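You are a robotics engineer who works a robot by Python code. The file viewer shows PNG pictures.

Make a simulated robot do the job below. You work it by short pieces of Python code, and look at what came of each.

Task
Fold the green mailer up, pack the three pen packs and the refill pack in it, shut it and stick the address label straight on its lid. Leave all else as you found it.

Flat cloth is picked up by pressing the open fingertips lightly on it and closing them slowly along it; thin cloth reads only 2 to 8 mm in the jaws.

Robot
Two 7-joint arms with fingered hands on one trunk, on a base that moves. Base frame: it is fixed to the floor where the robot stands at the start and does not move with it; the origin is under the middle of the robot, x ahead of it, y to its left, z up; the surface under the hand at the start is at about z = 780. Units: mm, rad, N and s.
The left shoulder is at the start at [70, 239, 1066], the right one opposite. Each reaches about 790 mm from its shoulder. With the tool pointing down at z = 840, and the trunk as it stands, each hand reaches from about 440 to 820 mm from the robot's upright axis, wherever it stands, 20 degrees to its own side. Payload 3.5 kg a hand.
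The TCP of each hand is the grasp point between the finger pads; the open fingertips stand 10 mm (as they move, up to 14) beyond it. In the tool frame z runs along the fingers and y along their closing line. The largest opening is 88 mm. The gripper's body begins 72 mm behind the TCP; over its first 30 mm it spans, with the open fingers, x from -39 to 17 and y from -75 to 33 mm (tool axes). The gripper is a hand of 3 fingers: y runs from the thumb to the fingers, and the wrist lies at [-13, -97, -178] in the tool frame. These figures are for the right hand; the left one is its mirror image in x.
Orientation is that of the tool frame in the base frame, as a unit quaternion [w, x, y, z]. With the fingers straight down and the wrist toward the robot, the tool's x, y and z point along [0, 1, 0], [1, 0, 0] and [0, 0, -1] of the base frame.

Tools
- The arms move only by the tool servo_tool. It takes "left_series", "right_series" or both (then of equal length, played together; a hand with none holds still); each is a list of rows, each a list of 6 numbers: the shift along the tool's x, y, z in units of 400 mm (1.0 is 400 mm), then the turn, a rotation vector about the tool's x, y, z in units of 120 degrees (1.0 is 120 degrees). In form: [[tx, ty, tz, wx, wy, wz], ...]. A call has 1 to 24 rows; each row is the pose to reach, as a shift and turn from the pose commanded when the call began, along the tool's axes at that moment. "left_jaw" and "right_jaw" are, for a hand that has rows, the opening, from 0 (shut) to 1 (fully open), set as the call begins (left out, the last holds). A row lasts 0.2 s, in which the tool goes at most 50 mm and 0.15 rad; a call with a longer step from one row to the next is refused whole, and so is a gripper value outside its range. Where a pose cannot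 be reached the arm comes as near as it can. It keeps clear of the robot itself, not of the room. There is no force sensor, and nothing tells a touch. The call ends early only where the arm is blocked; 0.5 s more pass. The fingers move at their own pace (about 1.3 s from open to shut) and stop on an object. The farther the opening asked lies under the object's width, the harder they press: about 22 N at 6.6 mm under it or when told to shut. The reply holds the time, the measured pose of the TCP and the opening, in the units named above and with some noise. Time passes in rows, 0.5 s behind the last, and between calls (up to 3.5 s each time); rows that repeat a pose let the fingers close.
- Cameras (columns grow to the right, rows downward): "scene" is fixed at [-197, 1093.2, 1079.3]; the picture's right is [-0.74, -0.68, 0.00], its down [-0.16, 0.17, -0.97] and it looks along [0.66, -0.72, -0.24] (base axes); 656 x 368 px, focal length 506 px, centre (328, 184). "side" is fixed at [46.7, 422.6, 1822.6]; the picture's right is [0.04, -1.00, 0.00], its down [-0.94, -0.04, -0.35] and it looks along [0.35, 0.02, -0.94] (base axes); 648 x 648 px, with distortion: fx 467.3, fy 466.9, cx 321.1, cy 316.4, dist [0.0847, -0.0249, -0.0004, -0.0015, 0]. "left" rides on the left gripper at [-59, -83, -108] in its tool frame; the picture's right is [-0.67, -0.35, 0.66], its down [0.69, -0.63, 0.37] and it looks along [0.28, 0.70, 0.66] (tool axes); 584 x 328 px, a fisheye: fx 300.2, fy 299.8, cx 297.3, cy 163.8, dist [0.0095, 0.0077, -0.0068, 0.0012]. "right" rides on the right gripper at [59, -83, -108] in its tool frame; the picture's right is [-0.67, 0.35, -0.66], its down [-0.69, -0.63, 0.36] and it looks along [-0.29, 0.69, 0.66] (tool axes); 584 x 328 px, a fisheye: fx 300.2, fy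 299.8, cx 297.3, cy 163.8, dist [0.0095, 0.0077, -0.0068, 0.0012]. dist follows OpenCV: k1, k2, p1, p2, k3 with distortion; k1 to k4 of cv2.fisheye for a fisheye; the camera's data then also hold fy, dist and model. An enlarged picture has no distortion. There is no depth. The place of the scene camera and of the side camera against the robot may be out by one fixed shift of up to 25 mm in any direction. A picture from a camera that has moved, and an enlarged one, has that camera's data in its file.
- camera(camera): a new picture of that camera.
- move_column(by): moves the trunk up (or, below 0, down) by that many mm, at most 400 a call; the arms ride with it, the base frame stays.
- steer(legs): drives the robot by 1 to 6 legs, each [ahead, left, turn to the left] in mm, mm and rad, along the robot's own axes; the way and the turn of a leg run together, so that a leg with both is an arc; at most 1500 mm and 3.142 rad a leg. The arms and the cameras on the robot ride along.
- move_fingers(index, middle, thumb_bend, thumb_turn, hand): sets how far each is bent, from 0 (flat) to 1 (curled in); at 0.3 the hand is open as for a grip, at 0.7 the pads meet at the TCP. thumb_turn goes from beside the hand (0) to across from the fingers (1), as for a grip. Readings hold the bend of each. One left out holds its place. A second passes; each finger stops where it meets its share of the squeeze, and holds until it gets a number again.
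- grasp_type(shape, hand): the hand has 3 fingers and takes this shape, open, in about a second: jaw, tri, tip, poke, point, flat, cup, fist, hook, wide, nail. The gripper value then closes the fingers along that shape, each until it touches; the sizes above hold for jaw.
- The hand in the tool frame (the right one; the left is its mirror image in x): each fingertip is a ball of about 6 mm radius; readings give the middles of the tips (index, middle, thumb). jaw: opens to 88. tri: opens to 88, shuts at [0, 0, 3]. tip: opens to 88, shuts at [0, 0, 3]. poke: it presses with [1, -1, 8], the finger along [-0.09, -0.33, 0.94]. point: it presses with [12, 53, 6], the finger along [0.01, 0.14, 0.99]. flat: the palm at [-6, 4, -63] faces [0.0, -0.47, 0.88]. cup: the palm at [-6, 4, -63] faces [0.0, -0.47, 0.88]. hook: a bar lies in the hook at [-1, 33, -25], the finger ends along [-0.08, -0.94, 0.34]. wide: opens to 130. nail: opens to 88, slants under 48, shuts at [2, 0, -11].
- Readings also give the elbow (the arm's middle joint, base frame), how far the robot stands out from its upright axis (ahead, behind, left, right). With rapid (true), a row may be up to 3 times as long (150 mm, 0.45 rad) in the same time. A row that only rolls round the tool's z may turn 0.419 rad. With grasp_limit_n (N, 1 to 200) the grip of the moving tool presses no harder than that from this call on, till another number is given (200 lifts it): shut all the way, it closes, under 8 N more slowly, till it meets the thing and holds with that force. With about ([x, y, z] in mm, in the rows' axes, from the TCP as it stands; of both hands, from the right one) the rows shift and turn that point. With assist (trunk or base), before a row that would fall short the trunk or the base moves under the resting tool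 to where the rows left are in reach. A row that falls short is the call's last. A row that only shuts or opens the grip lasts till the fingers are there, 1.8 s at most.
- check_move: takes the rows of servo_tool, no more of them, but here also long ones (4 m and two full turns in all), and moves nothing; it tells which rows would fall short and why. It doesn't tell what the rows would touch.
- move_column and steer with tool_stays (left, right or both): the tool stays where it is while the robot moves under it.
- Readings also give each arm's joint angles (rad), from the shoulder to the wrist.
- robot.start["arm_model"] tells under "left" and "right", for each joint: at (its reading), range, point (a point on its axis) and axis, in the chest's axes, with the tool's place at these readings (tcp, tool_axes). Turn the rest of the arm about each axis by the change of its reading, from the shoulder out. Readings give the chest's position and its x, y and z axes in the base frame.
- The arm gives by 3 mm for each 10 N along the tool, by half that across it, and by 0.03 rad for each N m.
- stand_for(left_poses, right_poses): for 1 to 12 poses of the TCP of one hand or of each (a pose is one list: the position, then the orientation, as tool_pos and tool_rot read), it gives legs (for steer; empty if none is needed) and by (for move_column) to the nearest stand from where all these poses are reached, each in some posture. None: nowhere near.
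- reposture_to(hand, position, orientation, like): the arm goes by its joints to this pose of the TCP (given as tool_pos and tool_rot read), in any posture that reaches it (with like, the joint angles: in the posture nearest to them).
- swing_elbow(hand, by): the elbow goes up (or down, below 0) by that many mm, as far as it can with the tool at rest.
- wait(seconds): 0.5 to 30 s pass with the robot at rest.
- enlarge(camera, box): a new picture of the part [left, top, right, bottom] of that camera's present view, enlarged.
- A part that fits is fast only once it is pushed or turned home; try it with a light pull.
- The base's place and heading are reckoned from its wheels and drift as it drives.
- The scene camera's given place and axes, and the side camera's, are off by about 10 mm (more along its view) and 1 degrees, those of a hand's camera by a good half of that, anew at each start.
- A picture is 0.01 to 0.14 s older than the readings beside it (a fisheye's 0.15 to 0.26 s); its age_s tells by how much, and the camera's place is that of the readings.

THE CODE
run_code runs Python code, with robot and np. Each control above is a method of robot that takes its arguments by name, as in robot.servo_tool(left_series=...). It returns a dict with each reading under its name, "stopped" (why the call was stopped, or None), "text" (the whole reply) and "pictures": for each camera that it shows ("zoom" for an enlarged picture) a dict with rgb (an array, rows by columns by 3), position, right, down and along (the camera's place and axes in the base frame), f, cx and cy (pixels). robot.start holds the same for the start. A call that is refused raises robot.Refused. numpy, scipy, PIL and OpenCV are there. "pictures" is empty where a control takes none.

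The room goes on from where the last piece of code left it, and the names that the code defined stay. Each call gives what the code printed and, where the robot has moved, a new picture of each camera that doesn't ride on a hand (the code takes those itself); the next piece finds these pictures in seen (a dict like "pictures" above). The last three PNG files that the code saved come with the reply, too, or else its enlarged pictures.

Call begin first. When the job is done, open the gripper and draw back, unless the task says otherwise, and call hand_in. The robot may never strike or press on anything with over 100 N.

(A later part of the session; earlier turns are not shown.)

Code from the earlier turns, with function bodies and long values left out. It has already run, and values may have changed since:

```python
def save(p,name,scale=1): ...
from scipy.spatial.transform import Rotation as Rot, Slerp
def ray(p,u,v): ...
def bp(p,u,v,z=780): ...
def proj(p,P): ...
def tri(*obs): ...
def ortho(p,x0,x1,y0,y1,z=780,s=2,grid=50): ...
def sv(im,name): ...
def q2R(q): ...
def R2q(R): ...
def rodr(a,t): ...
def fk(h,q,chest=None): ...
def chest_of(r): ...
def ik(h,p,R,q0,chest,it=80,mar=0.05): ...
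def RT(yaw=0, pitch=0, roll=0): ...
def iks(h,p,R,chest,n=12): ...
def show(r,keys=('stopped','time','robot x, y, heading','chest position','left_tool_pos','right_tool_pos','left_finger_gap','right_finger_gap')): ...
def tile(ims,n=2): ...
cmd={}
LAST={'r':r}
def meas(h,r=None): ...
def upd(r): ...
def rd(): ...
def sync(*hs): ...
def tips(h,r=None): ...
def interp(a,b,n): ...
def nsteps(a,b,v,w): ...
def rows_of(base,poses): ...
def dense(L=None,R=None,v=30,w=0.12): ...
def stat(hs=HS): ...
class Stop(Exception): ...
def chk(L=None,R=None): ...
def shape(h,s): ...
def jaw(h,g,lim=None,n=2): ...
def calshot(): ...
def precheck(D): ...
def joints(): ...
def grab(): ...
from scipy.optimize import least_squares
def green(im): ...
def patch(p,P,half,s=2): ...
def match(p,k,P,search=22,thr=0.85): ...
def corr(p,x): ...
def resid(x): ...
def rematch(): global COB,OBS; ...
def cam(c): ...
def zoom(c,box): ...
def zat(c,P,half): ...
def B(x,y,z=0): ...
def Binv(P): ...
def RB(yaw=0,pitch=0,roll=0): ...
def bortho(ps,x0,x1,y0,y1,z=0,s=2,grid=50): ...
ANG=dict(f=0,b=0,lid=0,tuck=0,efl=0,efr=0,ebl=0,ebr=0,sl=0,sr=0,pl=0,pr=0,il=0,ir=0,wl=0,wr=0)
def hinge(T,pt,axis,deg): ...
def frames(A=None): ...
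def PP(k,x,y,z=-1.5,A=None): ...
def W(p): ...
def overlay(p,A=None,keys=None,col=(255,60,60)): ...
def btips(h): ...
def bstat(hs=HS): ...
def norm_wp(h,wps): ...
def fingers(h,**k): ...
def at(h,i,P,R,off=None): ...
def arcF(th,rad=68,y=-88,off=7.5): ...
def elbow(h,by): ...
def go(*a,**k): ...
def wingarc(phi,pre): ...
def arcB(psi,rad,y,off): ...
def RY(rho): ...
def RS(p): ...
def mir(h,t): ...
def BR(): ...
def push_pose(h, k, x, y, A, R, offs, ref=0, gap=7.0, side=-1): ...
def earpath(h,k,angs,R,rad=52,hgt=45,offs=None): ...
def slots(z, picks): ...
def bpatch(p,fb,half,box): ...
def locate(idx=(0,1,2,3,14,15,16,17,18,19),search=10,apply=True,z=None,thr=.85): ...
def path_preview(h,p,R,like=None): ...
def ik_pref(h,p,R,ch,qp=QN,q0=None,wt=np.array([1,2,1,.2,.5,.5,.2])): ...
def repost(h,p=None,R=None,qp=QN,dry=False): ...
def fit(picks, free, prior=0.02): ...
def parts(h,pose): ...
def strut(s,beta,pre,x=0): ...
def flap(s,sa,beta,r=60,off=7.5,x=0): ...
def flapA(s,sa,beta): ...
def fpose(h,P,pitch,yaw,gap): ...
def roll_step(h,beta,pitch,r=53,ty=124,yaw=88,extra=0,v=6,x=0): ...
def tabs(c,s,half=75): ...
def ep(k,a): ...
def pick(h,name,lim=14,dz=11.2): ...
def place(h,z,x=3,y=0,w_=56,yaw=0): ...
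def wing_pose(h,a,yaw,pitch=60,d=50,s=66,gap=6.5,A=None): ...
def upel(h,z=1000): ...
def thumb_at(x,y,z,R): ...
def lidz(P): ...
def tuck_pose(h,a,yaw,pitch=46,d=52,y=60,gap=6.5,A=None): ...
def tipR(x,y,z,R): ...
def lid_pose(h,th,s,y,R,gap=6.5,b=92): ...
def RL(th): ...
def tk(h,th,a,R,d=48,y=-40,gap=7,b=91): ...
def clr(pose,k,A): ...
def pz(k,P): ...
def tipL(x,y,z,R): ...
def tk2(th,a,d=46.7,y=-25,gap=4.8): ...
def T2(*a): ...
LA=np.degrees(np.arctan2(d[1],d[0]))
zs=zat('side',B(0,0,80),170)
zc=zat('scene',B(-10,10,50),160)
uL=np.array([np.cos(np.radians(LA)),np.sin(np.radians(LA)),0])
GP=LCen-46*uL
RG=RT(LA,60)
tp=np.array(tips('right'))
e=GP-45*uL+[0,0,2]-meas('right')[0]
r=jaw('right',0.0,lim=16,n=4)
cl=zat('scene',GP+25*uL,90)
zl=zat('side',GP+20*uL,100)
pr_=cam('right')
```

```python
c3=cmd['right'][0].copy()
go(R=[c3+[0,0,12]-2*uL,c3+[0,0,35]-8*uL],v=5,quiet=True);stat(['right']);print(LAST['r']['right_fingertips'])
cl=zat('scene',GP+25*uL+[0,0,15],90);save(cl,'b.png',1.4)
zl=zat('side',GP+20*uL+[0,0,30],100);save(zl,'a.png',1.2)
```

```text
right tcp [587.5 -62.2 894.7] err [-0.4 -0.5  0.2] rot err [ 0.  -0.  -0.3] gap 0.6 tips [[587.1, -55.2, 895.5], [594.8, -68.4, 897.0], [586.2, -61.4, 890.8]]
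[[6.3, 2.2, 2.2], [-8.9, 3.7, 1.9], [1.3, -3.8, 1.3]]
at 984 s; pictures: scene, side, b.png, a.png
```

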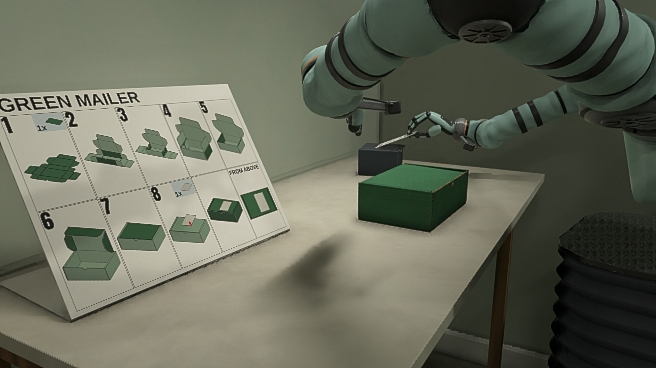

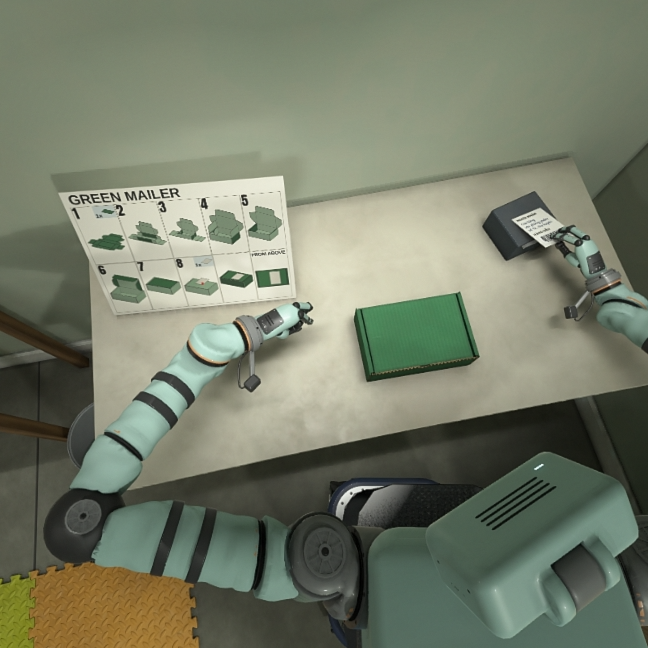

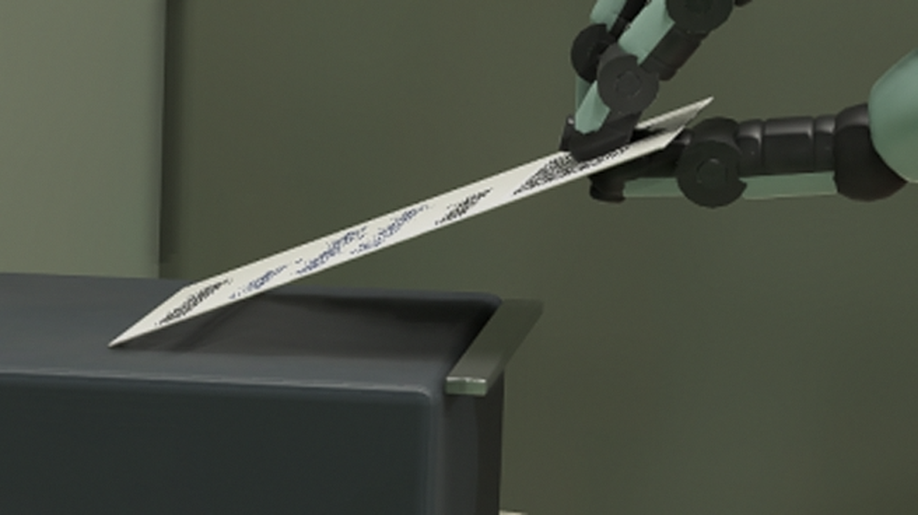

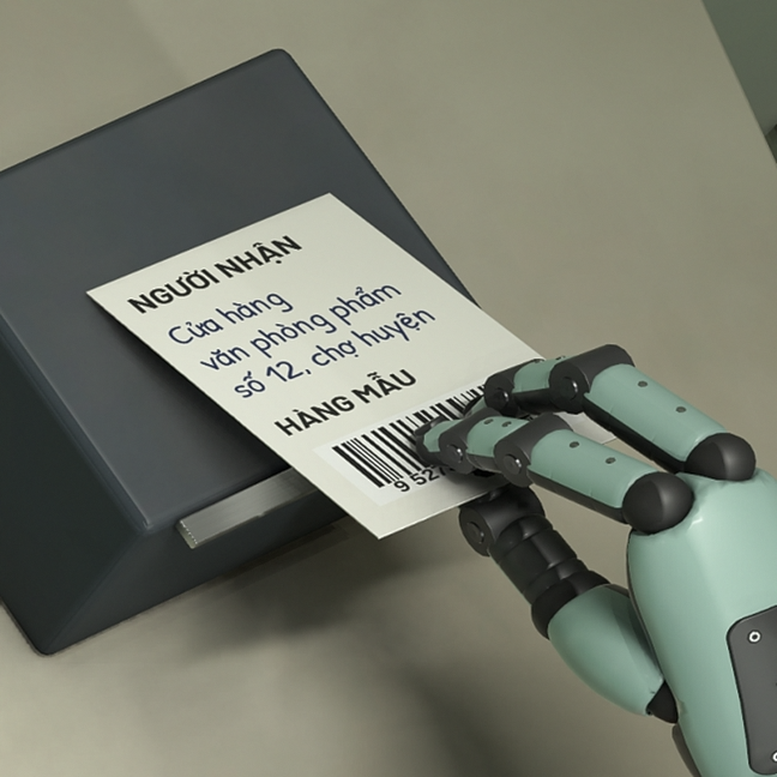

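```python
go(R=[c3+[0,0,62]-10*uL],v=5,quiet=True);stat(['right']);print(LAST['r']['right_fingertips'])
cl=zat('scene',GP+25*uL+[0,0,35],90);save(cl,'b.png',1.4)
zl=zat('side',GP+20*uL+[0,0,50],100);save(zl,'a.png',1.2)
pr_=cam('right');save(pr_,'c.png',1.5)
```

```text
right tcp [585.2 -62.9 921.7] err [-0.9 -0.2  0.2] rot err [ 0.  -0.  -0.3] gap 0.0 tips [[584.8, -55.9, 922.5], [592.5, -69.1, 924.0], [583.6, -62.2, 919.1]]
[[6.3, 2.2, 2.2], [-8.9, 3.7, 1.9], [1.4, -2.8, 0.4]]
at 986 s; pictures: scene, side, b.png, a.png, c.png
```

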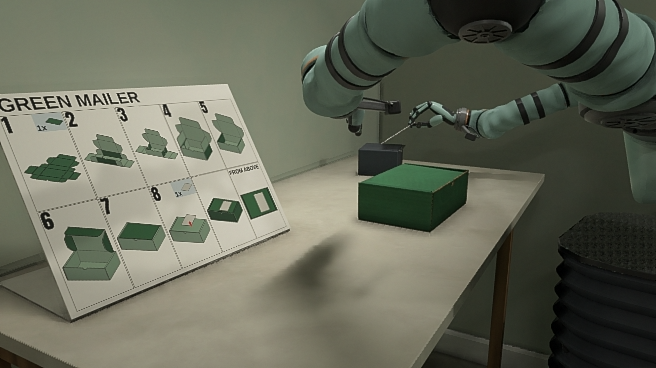

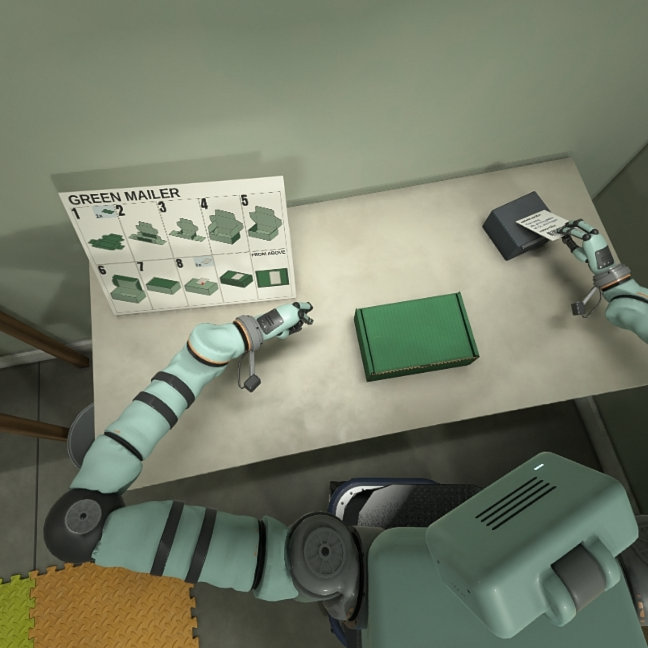

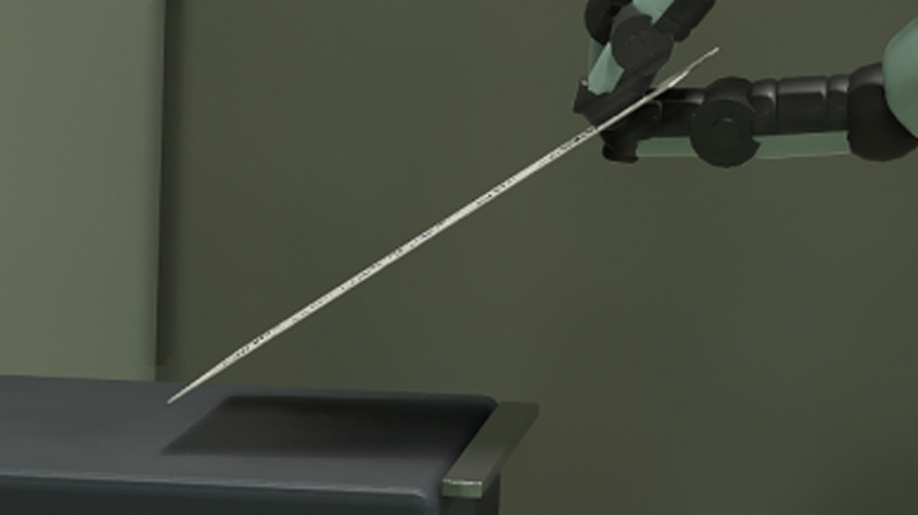

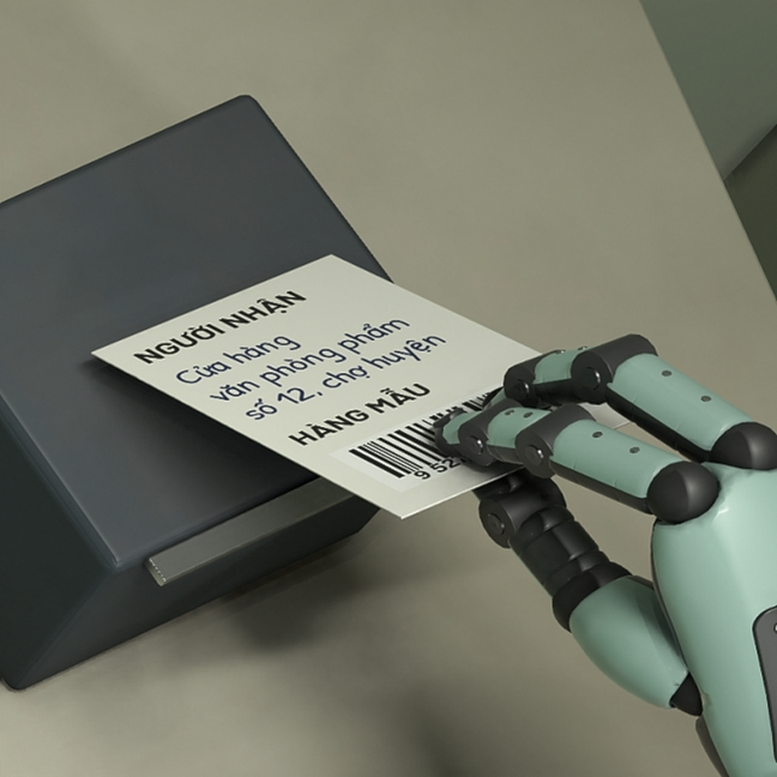

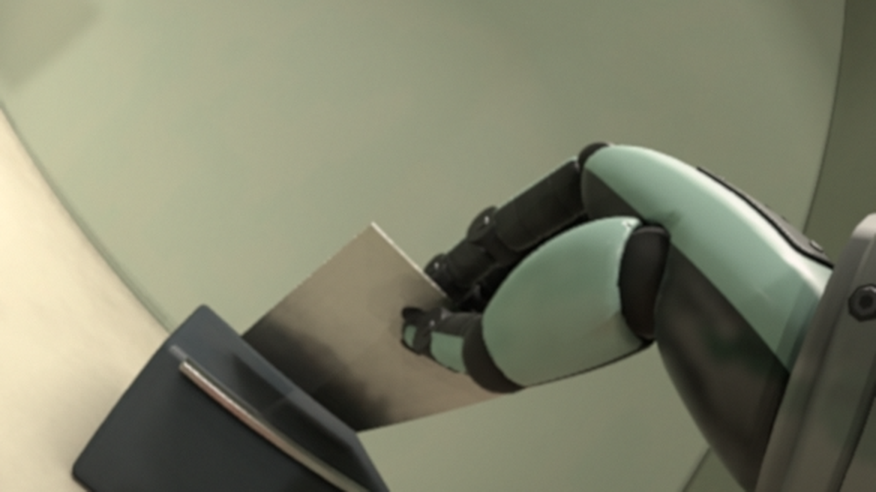

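```python
s=1.3;t=1.3
ANG.update(f=91,b=91,lid=91)
fit([(zs,'f',-149.3,112.7,184/s,644/s),(zs,'f',-149.3,-112.7,738/s,550/s),(zs,'floor',-74.3,117,159/s,683/s),(zs,'floor',-74.3,-116,696/s,592/s),(zs,'lid',293.8,-105,716/s,547/s),(zs,'lid',293.8,105,201/s,634/s),(zs,'lid',149.3,105,130/s,295/s),(zs,'lid',149.3,-105,626/s,214/s),
 (zc,'f',-149.3,112.7,498/t,257/t),(zc,'f',-149.3,-112.7,689/t,137/t),(zc,'floor',74.3,117,85/t,405/t),(zc,'floor',-74.3,-114,677/t,316/t),(zc,'lid',293.8,-105,668/t,148/t)],['X','Y','A','lid','f','b'])
go(R=[np.array([545,-75,955.]),(np.array([440,50,965.]),RT(24,60))],v=18,w=.06,quiet=True);upel('right',980);joints()
go(R=[(B(-30,-20,165),RB(0,60))],v=16,w=.06,quiet=True);upel('right',960);joints();stat(['right']);print(LAST['r']['right_fingertips'])
zl=zat('side',B(0,-20,100),130);save(zl,'a.png',1.4)
cl=zat('scene',B(0,-20,115),130);save(cl,'b.png',1.5)
pr_=cam('right');save(pr_,'c.png',1.5)
```

```text
{'X': np.float64(367.2), 'Y': np.float64(235.4), 'A': np.float64(12.4), 'lid': np.float64(90.9), 'f': np.float64(89.6), 'b': np.float64(90.5)} res [ 0.8  0.1  1.1  0.  -0.4  0.3 -1.3  0.1  0.2 -0.5  0.5 -0.3  0.3 -0.8 -1.  -0.4 -0.6  0.5 -0.1  0.4  0.5  0.7 -0.6  0.9  1.9  0.4]
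  left [1.59, 1.861, -1.546, 2.066, -0.03, 0.541, 1.422] elbow [-10.8, 723.9, 1150.9]
  right [1.335, 1.431, -1.408, 2.274, 2.182, 1.082, -1.314] elbow [142.8, -287.5, 1076.0]
 elbow right [261.5, -105.4, 1006.8] [1.518, 0.665, -1.573, 2.356, 1.726, 2.428, -2.389] None
  left [1.592, 1.862, -1.546, 2.068, -0.033, 0.541, 1.428] elbow [-7.5, 720.8, 1150.2]
  right [1.518, 0.665, -1.573, 2.356, 1.726, 2.428, -2.389] elbow [261.5, -105.4, 1006.8]
 right tcp [341.7 209.8 947.8] err [-0.5  0.4  0.5] rot err [ 0.1 -0.  -0. ] gap 0.0 tips [[345.9, 212.2, 949.2], [346.5, 200.8, 949.1], [341.2, 209.2, 943.9]]
[[1.5, 3.5, 3.3], [-9.8, 2.5, 1.7], [-0.5, -3.7, 1.4]]
at 993 s; pictures: scene, side, a.png, b.png, c.png
```

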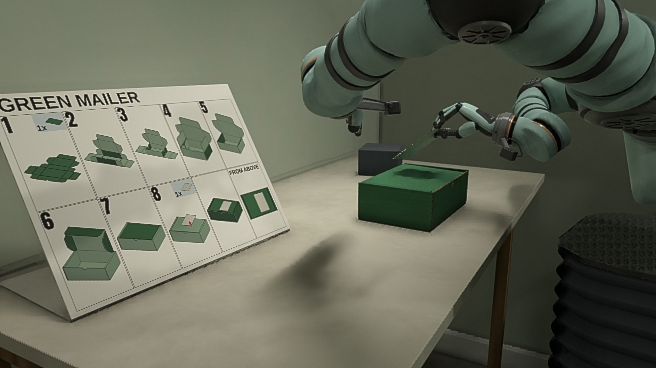

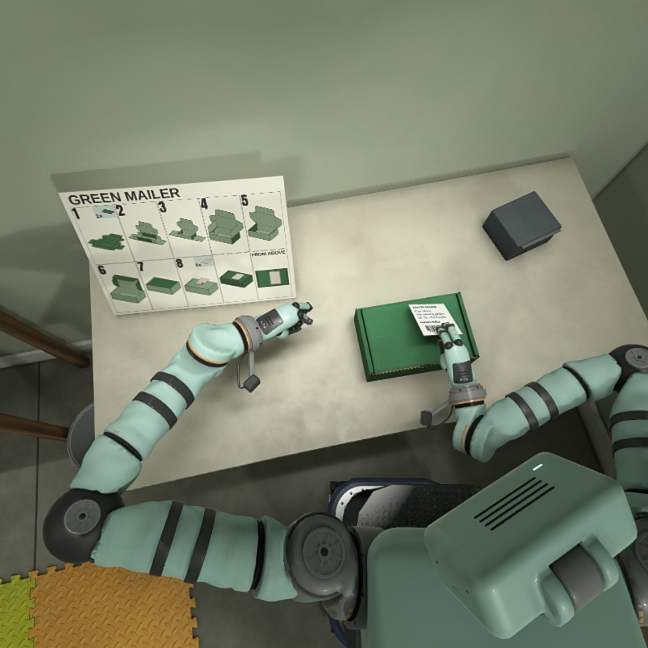

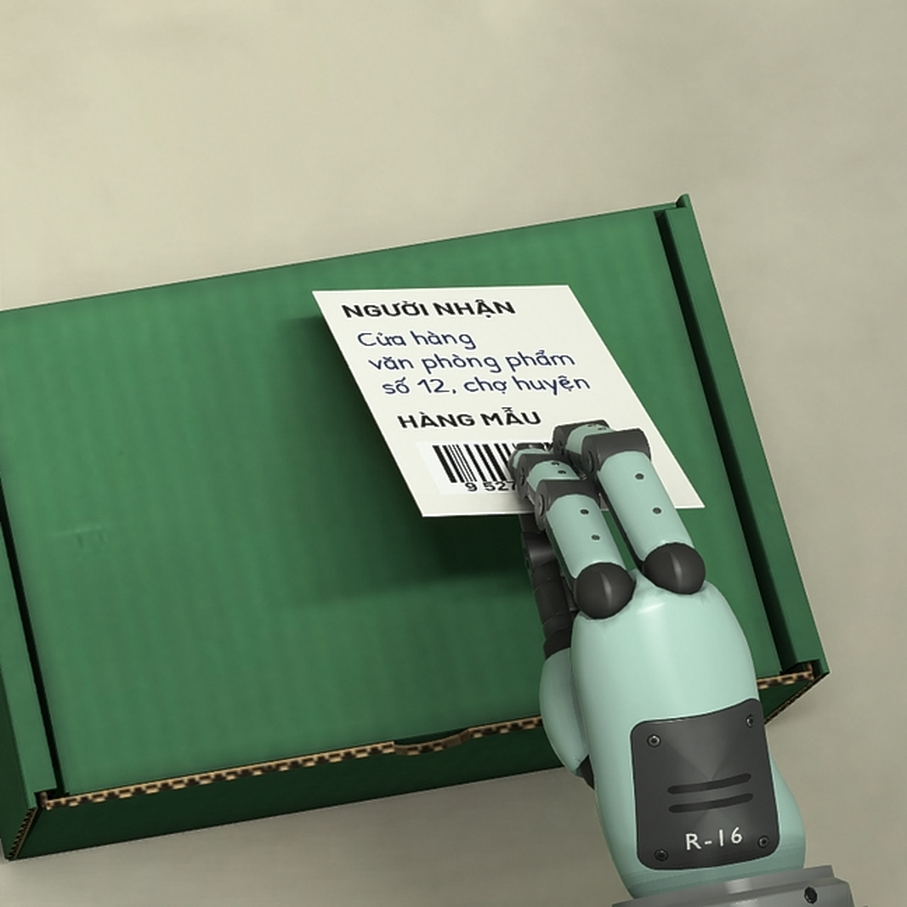

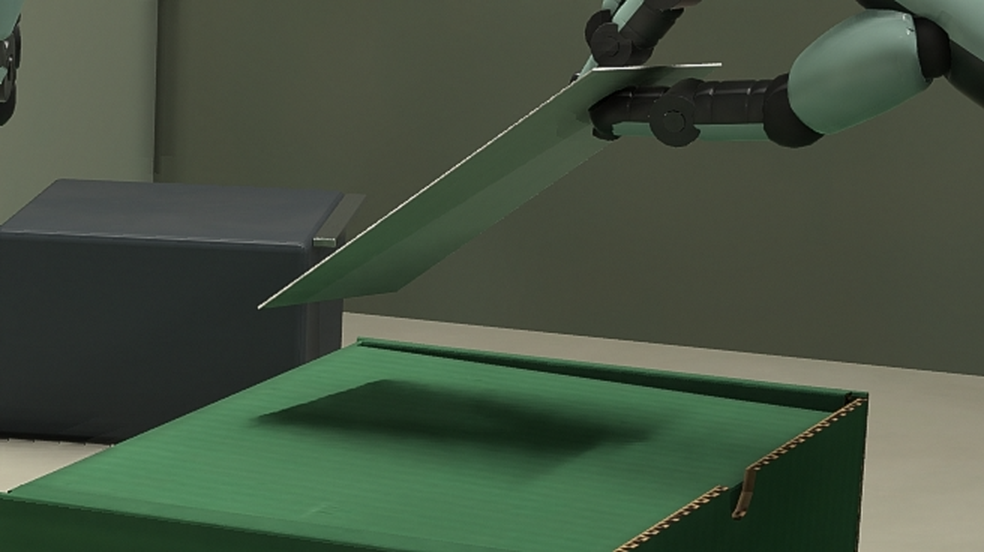

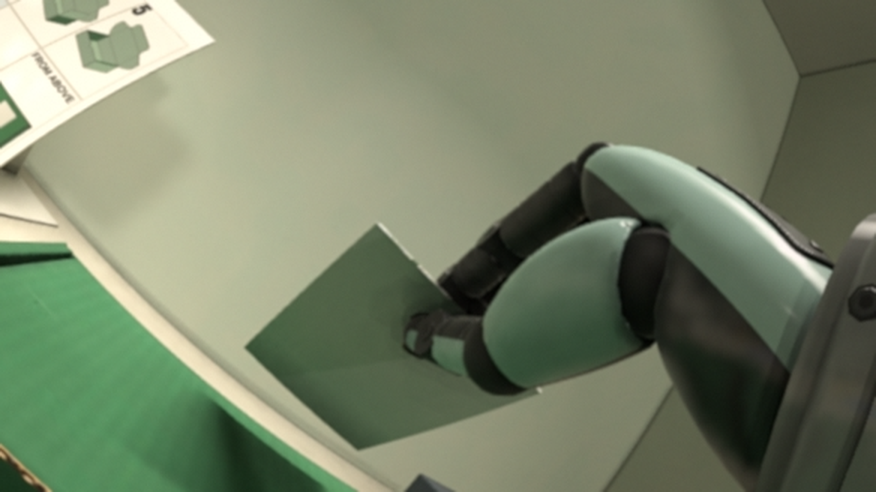

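```python
LM=np.array([[57,38,0],[57,-38,0],[-57,-38,0],[-57,38,0.]])
def label_fit(obs,x0=None):
    # obs: list of (pic,scale,[uv or None]*4); returns pose in box frame
    def f(x):
        Rl=Rot.from_rotvec(x[3:]).as_matrix();o=[]
        for p,sc,uv in obs:
            for m,u in zip(LM,uv):
                if u is None: continue
                P=W(x[:3]+Rl@m);o+=list((proj(p,P)[0]-np.array(u)/sc)*np.linalg.norm(P-p['position'])/p['f'])
        return np.array(o)
    s_=least_squares(f,np.array([0,-20,120,0,.5,0]) if x0 is None else x0);Rl=Rot.from_rotvec(s_.x[3:])
    print('centre',s_.x[:3],'yaw,tilt,roll',Rl.as_euler('ZYX',degrees=True),'res',s_.fun.round(1));print(s_.x[:3]+Rl.apply(LM))
    return s_.x[:3],Rl.as_matrix()
lc,lR=label_fit([(zl,1.4,[(312,291),(568,285),(705,508),(422,517)]),(cl,1.5,[(258,308),(398,291),(721,64),(593,69)])])
p,R=meas('right');lt=R.T@(W(lc)-p);lRt=R.T@BR()@lR;print(lt,Rot.from_matrix(lRt).as_matrix().round(2),'grip in label',lR.T@(Binv(p)-lc))
```

```text
centre [  3.7 -24.6 138. ] yaw,tilt,roll [-2.8 37.8  6.1] res [ 0.3  0.4  0.1  0.4 -0.4 -0.1  0.1 -0.3  0.1 -0.2 -0.5 -0.3 -0.1  0.2  0.1  0.1]
[[ 53.   10.8 106.3]
 [ 44.4 -64.5  99.9]
 [-45.6 -60.  169.8]
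 [-37.   15.2 176.2]]
[-5.1 -6.7 43.3] [[-0.   1.  -0.1]
 [-0.1  0.1  1. ]
 [ 1.   0.1  0.1]] grip in label [-44.    3.4   0.3]
at 993 s; pictures: none, as the robot has not moved
```

```python
def lidtop(x): return PP('lid',149.3+(PP('lid',149.3,0)[0]-x),0,-3)[2]
print(lidtop(57),lidtop(0),lidtop(-57),PP('lid',149.3,0),PP('lid',293.8,0))
def hand_for(tilt,zfar,xfar=57,y=-20):
    Rd=Rot.from_euler('y',tilt,degrees=True).as_matrix();c=np.array([xfar,y,zfar])-Rd@np.array([57,0,0])
    Rh=BR()@Rd@lRt.T;return (W(c)-Rh@lt,Rh)
P=hand_for(37.8,lidtop(57)+8);print(Binv(P[0]))
e=cmd['right'][0]-meas('right')[0]
go(R=[(P[0]+e+[0,0,12],P[1]),(P[0]+e,P[1])],v=6,w=.03,quiet=True);joints();stat(['right']);print(LAST['r']['right_fingertips'])
zl=zat('side',B(0,-20,100),130);save(zl,'a.png',1.4)
cl=zat('scene',B(0,-20,100),130);save(cl,'b.png',1.5)
```

```text
74.58515405072718 73.1740227739134 71.76289149709963 [73.6  0.  73.5] [-70.8   0.   69.9]
[-22.6 -16.6 144.7]
  left [1.593, 1.864, -1.546, 2.07, -0.035, 0.541, 1.428] elbow [-7.5, 720.8, 1150.2]
  right [1.564, 0.723, -1.682, 2.328, 1.883, 2.161, -2.161] elbow [264.3, -116.3, 1020.8]
 right tcp [349.  213.2 926.6] err [-0.2 -0.8  0.1] rot err [-0.3 -0.1 -0.1] gap 0.0 tips [[350.8, 217.5, 926.4], [355.7, 207.1, 928.3], [348.6, 212.2, 922.8]]
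[[3.5, 1.6, 2.6], [-8.1, 3.1, 3.3], [-0.5, -3.7, 1.4]]
at 995 s; pictures: scene, side, a.png, b.png
```

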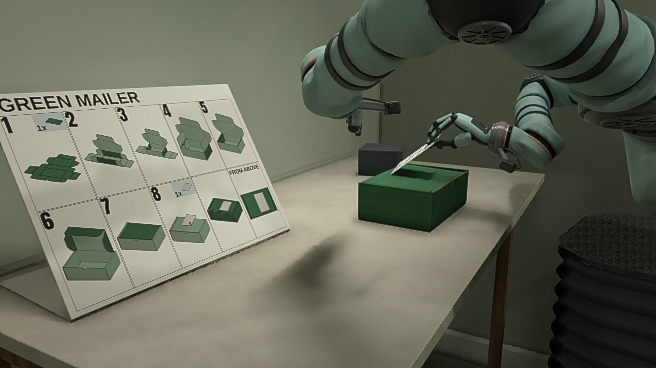

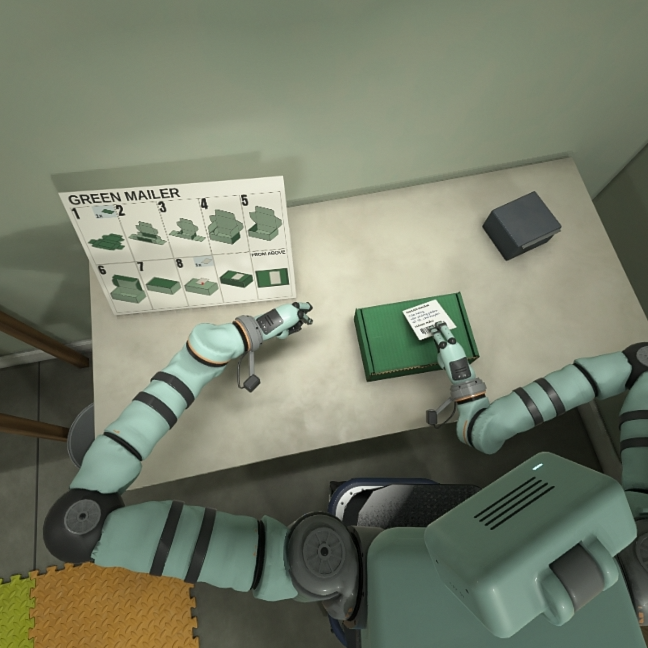

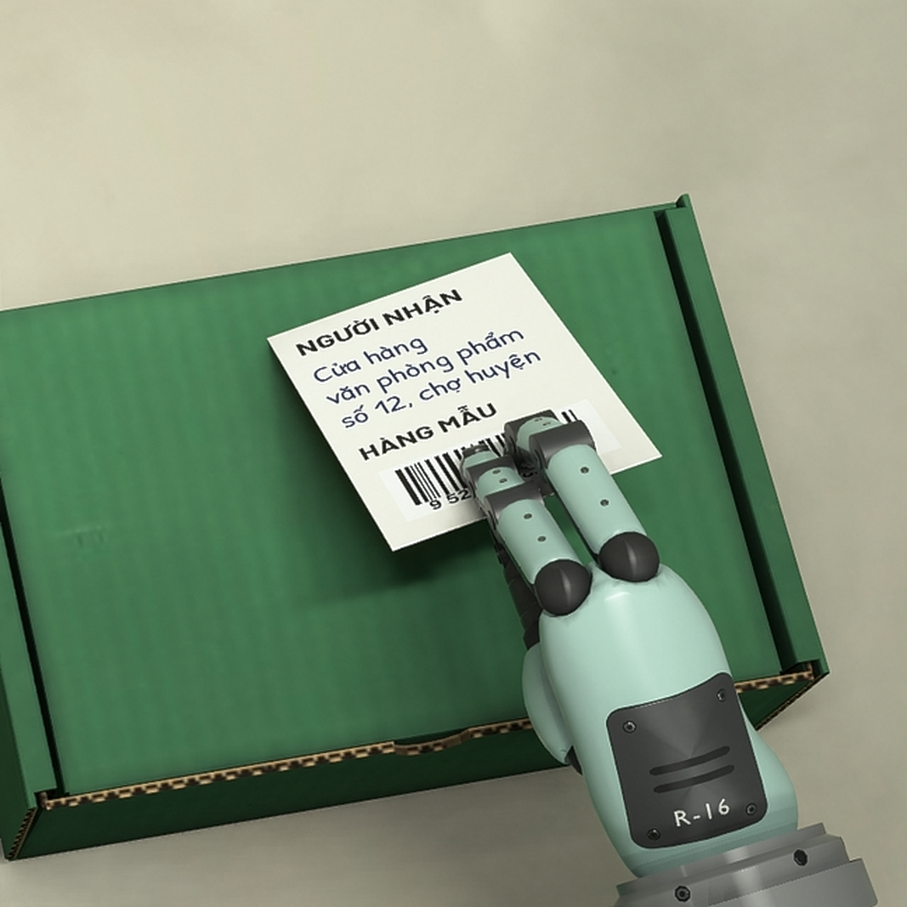

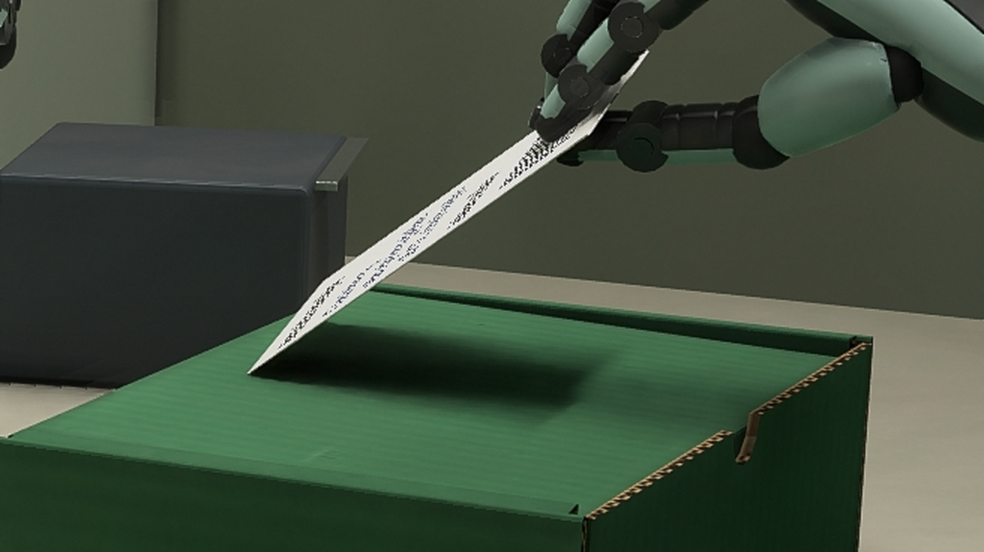

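```python
lc,lR=label_fit([(zl,1.4,[(267,337),(511,253),(661,457),(393,551)]),(cl,1.5,[(248,374),(324,281),(647,51),(590,133)])])
p,R=meas('right');lt=R.T@(W(lc)-p);lRt=R.T@BR()@lR;print(lt,Rot.from_matrix(lRt).as_matrix().round(2),'grip in label',lR.T@(Binv(p)-lc))
print(Rot.from_matrix(BR().T@R@RT(0,0).T).as_euler('ZXY',degrees=True))
```

```text
centre [ 12.6 -18.9 116.2] yaw,tilt,roll [  1.3  38.7 -10.8] res [ 0.2  0.4 -0.1 -0.2  0.1 -0.  -0.1  0.1 -0.1 -0.2 -0.2  0.2  0.3 -0.  -0.3  0. ]
[[ 51.8  19.4  75.1]
 [ 62.4 -55.1  86.1]
 [-26.6 -57.2 157.3]
 [-37.2  17.3 146.3]]
[-2.5 -7.  44.4] [[-0.   1.   0.1]
 [-0.1 -0.1  1. ]
 [ 1.   0.   0.1]] grip in label [-45.    1.9   0.4]
[  6.4  -5.  -59.7]
at 995 s; pictures: none, as the robot has not moved
```

```python
print(np.round(lRt*100).astype(int))
def grip_at(tau,yaw=1,pitch=60,roll=0,xfar=57,y=-18.2,Lg=102):
    return (B(xfar-Lg*np.cos(np.radians(tau)),y,74.8+Lg*np.sin(np.radians(tau))),RB(yaw,pitch,roll))
p1=grip_at(39,2,60,0)
go(R=[(p1[0]+[0,0,5],p1[1])],v=4,w=.025,quiet=True)
go(R=[grip_at(t_,1.5,61) for t_ in (38,34,30,25)],v=4,w=.03,quiet=True);joints();stat(['right']);print(LAST['r']['right_fingertips'])
zl=zat('side',B(0,-20,100),130);save(zl,'a.png',1.4)
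cl=zat('scene',B(0,-20,100),130);save(cl,'b.png',1.5)
```

```text
[[ -1 100   6]
 [-15  -7  99]
 [ 99   0  15]]
  left [1.593, 1.866, -1.545, 2.07, -0.037, 0.541, 1.431] elbow [-7.5, 720.8, 1150.2]
  right [1.429, 0.637, -1.672, 2.286, 1.623, 2.361, -2.292] elbow [255.6, -107.1, 973.0]
 right tcp [337.1 211.2 900.8] err [0.6 1.2 0.6] rot err [-0.2  0.  -0.1] gap 0.0 tips [[339.0, 216.4, 901.1], [341.7, 202.0, 901.0], [335.9, 213.0, 895.5]]
[[4.6, 1.8, 2.5], [-10.0, 1.2, 1.9], [2.1, -5.0, 1.9]]
at 999 s; pictures: scene, side, a.png, b.png
```

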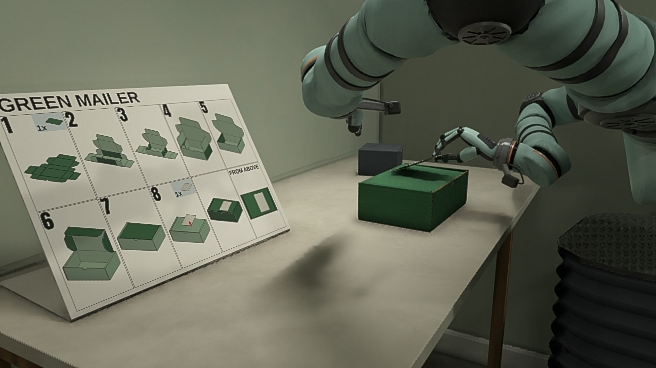

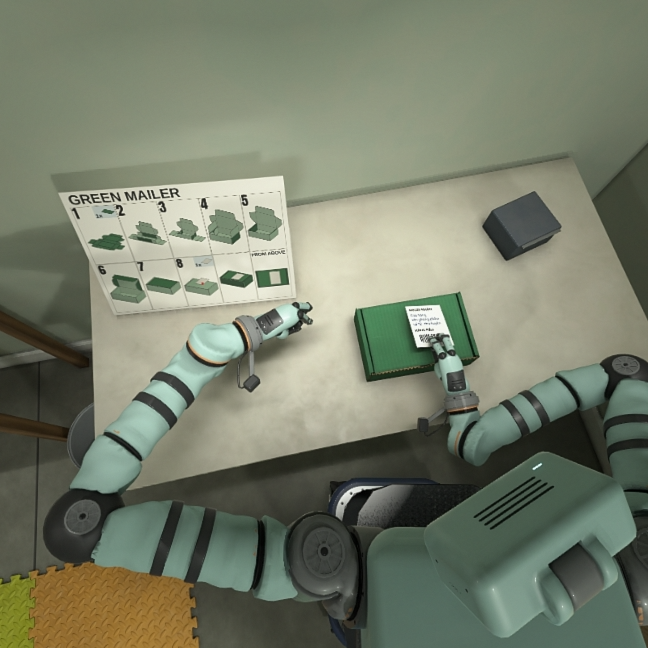

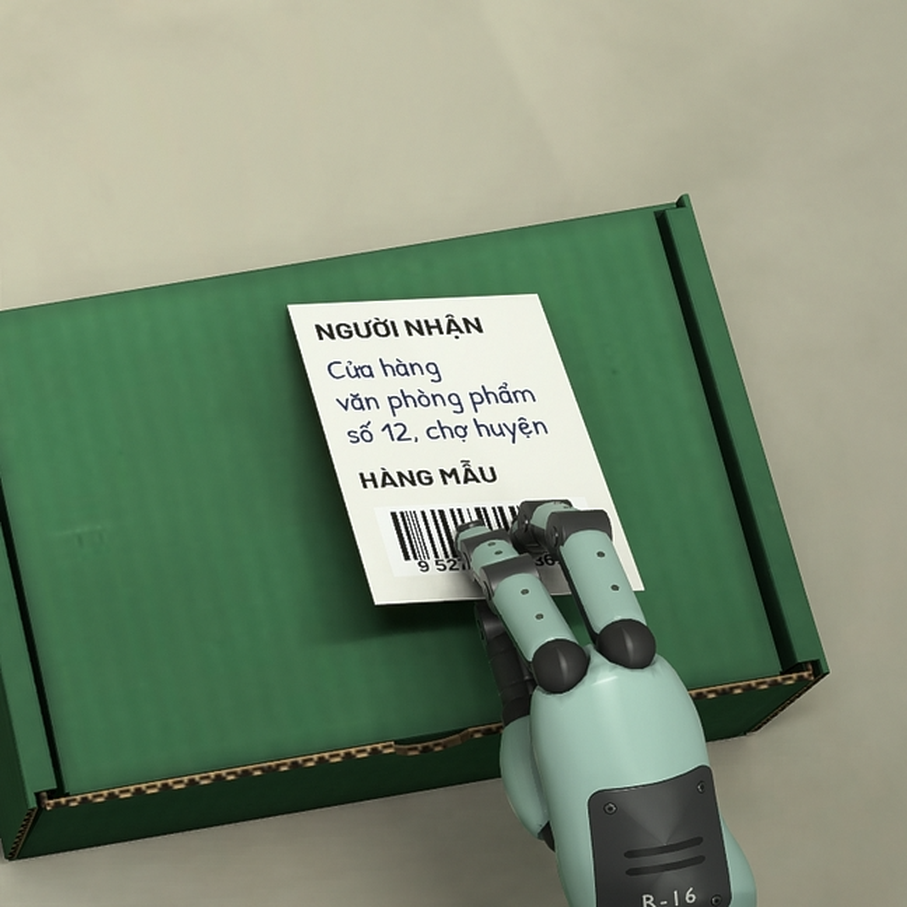

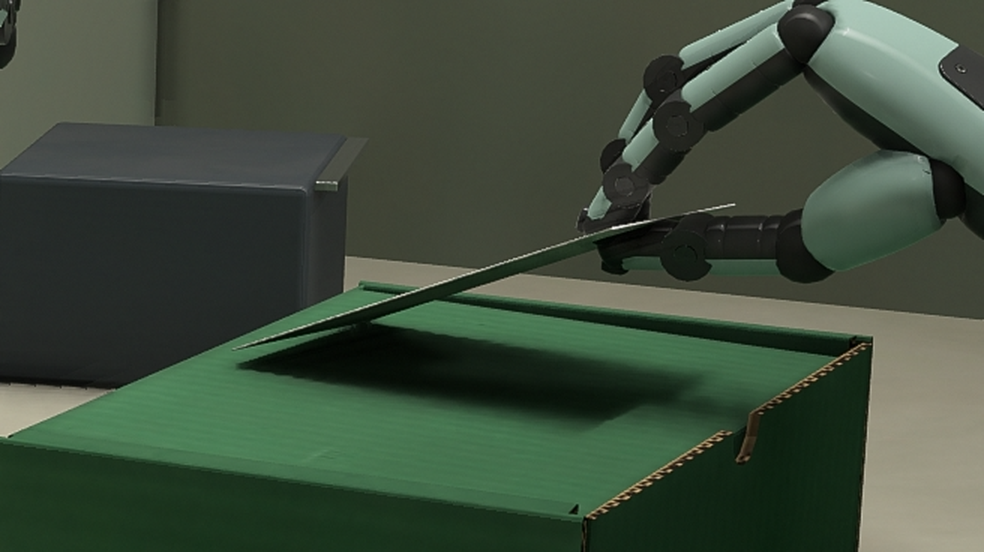

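```python
lc,lR=label_fit([(zl,1.4,[(287,305),(538,294),(644,589),(375,604)]),(cl,1.5,[(232,350),(366,319),(736,205),(612,228)])])
p,R=meas('right');lt=R.T@(W(lc)-p);lRt=R.T@BR()@lR;print(np.round(lRt*100).astype(int),'grip in label',lR.T@(Binv(p)-lc))
```

```text
centre [  3.4 -21.8  99.1] yaw,tilt,roll [-4.1 22.7  3.8] res [ 0.2  0.1 -0.2 -0.3  0.   0.2 -0.   0.2  0.1 -0.3  0.3  0.3 -0.5 -0.2  0.   0.1]
[[ 59.5  12.2  79.4]
 [ 52.2 -63.3  74.8]
 [-52.7 -55.8 118.7]
 [-45.4  19.7 123.3]]
[[ -9  99 -11]
 [ 11  12  99]
 [ 99   7 -12]] grip in label [-42.8   2.1   3. ]
at 999 s; pictures: none, as the robot has not moved
```

```python
go(R=[grip_at(25,5.5,61,-2.5,Lg=100,y=-18.5),grip_at(21,5.5,62,-2.5,Lg=100,y=-18.5),grip_at(17.5,5.5,63,-2.5,Lg=100,y=-18.5)],v=3,w=.02,quiet=True);joints();stat(['right']);print(LAST['r']['right_fingertips'])
zl=zat('side',B(0,-20,100),130);save(zl,'a.png',1.4)
cl=zat('scene',B(0,-20,100),130);save(cl,'b.png',1.5)
```

```text
left [1.593, 1.866, -1.545, 2.07, -0.037, 0.543, 1.431] elbow [-7.5, 720.8, 1150.2]
  right [1.429, 0.663, -1.752, 2.267, 1.604, 2.257, -2.19] elbow [250.7, -114.9, 979.5]
 right tcp [334.5 211.  887.9] err [0.8 1.9 0.7] rot err [-0.1  0.  -0.4] gap 0.0 tips [[335.2, 216.8, 888.5], [340.2, 202.2, 889.4], [333.6, 210.7, 882.7]]
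[[5.3, 1.9, 1.8], [-10.2, 2.2, 2.0], [0.2, -5.1, 1.5]]
at 1001 s; pictures: scene, side, a.png, b.png
```

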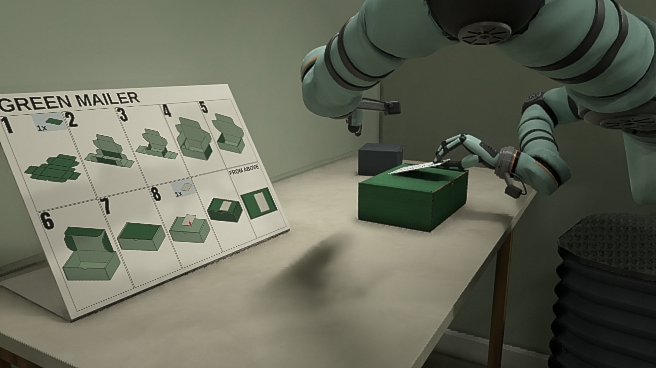

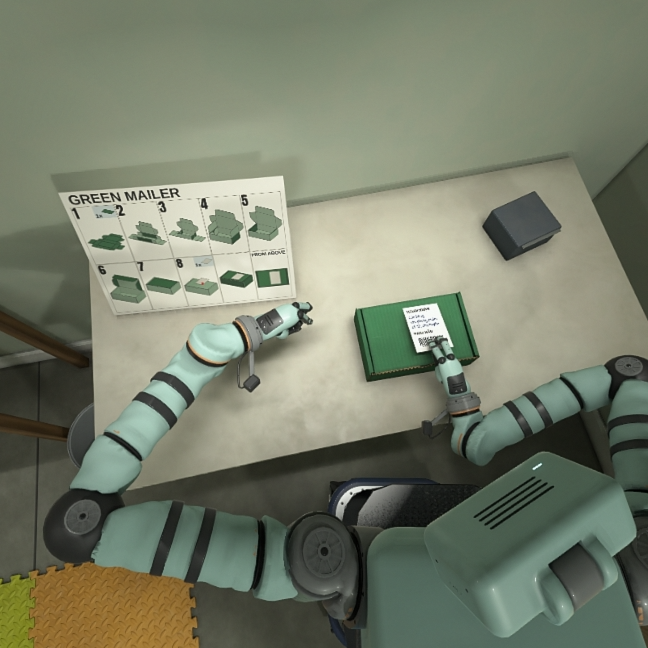

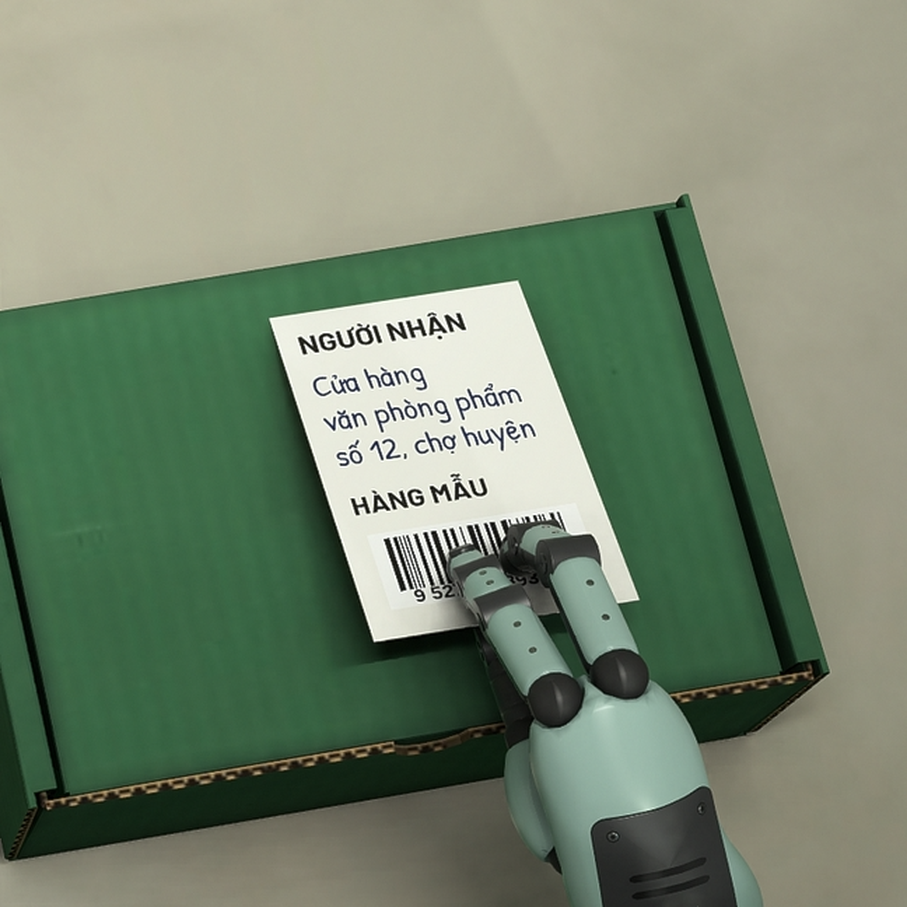

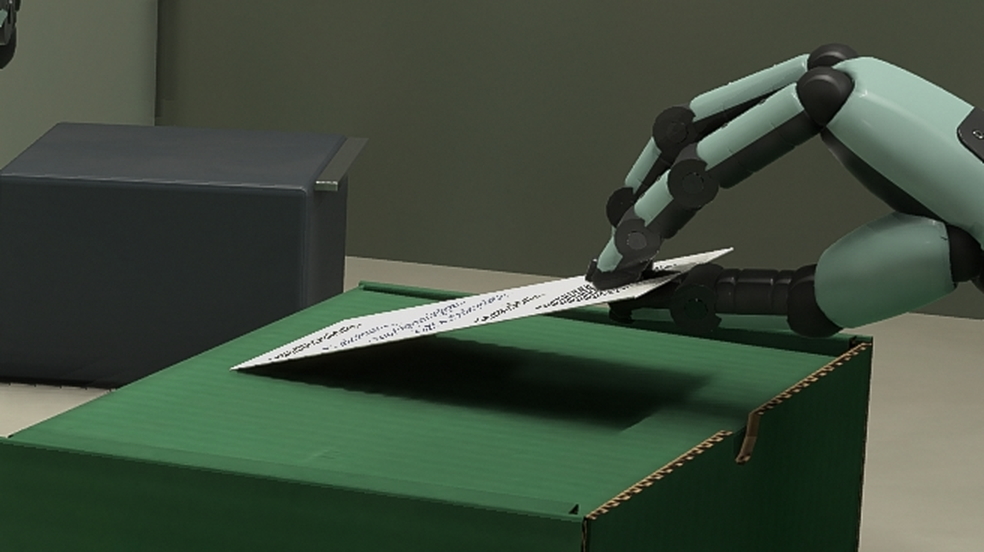

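```python
lc,lR=label_fit([(zl,1.4,[(269,318),(518,281),(639,601),(373,642)]),(cl,1.5,[(230,369),(360,317),(733,248),(637,296)])])
p,R=meas('right');print('grip in label',lR.T@(Binv(p)-lc))
for nm,uv,z in [('hingeL',(0,311),75),('hingeR',(654,210),75),('right edge rear',(655,214),75),('right edge front',(780,673),71.5),('left edge front',(65,793),71.5),('left edge mid',(5,515),73.5)]:
    print(nm,Binv(bp(zl,uv[0]/1.4,uv[1]/1.4,782.3+z)))
```

```text
centre [  1.9 -20.   91.3] yaw,tilt,roll [-1.1 16.2 -0.3] res [ 0.8  0.4  1.   0.6 -0.3  0.6 -0.4  0.3  0.5 -0.2 -3.1  0.4  0.7 -0.4 -0.4 -0.3]
[[ 57.4  16.9  75.3]
 [ 56.  -59.1  75.6]
 [-53.5 -56.9 107.4]
 [-52.1  19.1 107. ]]
grip in label [-41.6   2.4   2.8]
hingeL [73.8 96.  75. ]
hingeR [  72.2 -104.6   75. ]
right edge rear [  70.9 -104.5   75. ]
right edge front [ -72.4 -103.7   71.5]
left edge front [-72.  106.7  71.5]
left edge mid [ 11.6 107.1  73.5]
at 1001 s; pictures: none, as the robot has not moved
```

```python
go(R=[grip_at(14.5,6.3,62,-2.0,Lg=99.5,y=-18.7),grip_at(11.5,6.3,60,-1.5,Lg=99.5,y=-18.7)],v=3,w=.02,quiet=True);bstat(['right'])
RPL=RB(-80,40,-8)
go(L=[(B(45,120,150),RPL),tipL(44,-19,115,RPL),tipL(44,-19,94,RPL)],v=20,w=.08,quiet=True);upel('left',1060);joints();bstat(['left'])
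zl=zat('side',B(0,-20,100),130);save(zl,'a.png',1.4)
cl=zat('scene',B(0,-20,100),130);save(cl,'b.png',1.5)
pl=cam('left');save(pl,'c.png',1.5)
```

```text
right box tcp [-40.2 -18.9  95.2] err [ 0.3 -0.2  0.6] tips [[-38.3, -13.4, 95.8], [-36.3, -28.7, 96.4], [-41.3, -19.1, 89.9]] bend [0.71, 0.71, 0.7, 1.0]
 elbow left [206.2, 592.1, 1108.1] [1.81, 1.004, -1.913, 1.726, 0.998, 0.49, 0.476] None
  left [1.81, 1.004, -1.913, 1.726, 0.998, 0.49, 0.476] elbow [206.2, 592.1, 1108.1]
  right [1.452, 0.665, -1.784, 2.274, 1.655, 2.253, -2.136] elbow [253.3, -111.2, 986.5]
 left box tcp [ 47.2 -17.   95.1] err [ 1.4 -1.3 -0.5] tips [[45.0, -18.6, 93.6], [54.4, 12.0, 121.0], [41.5, 7.2, 120.0]] bend [0.71, 0.93, 1.0, 1.0]
at 1007 s; pictures: scene, side, a.png, b.png, c.png
```

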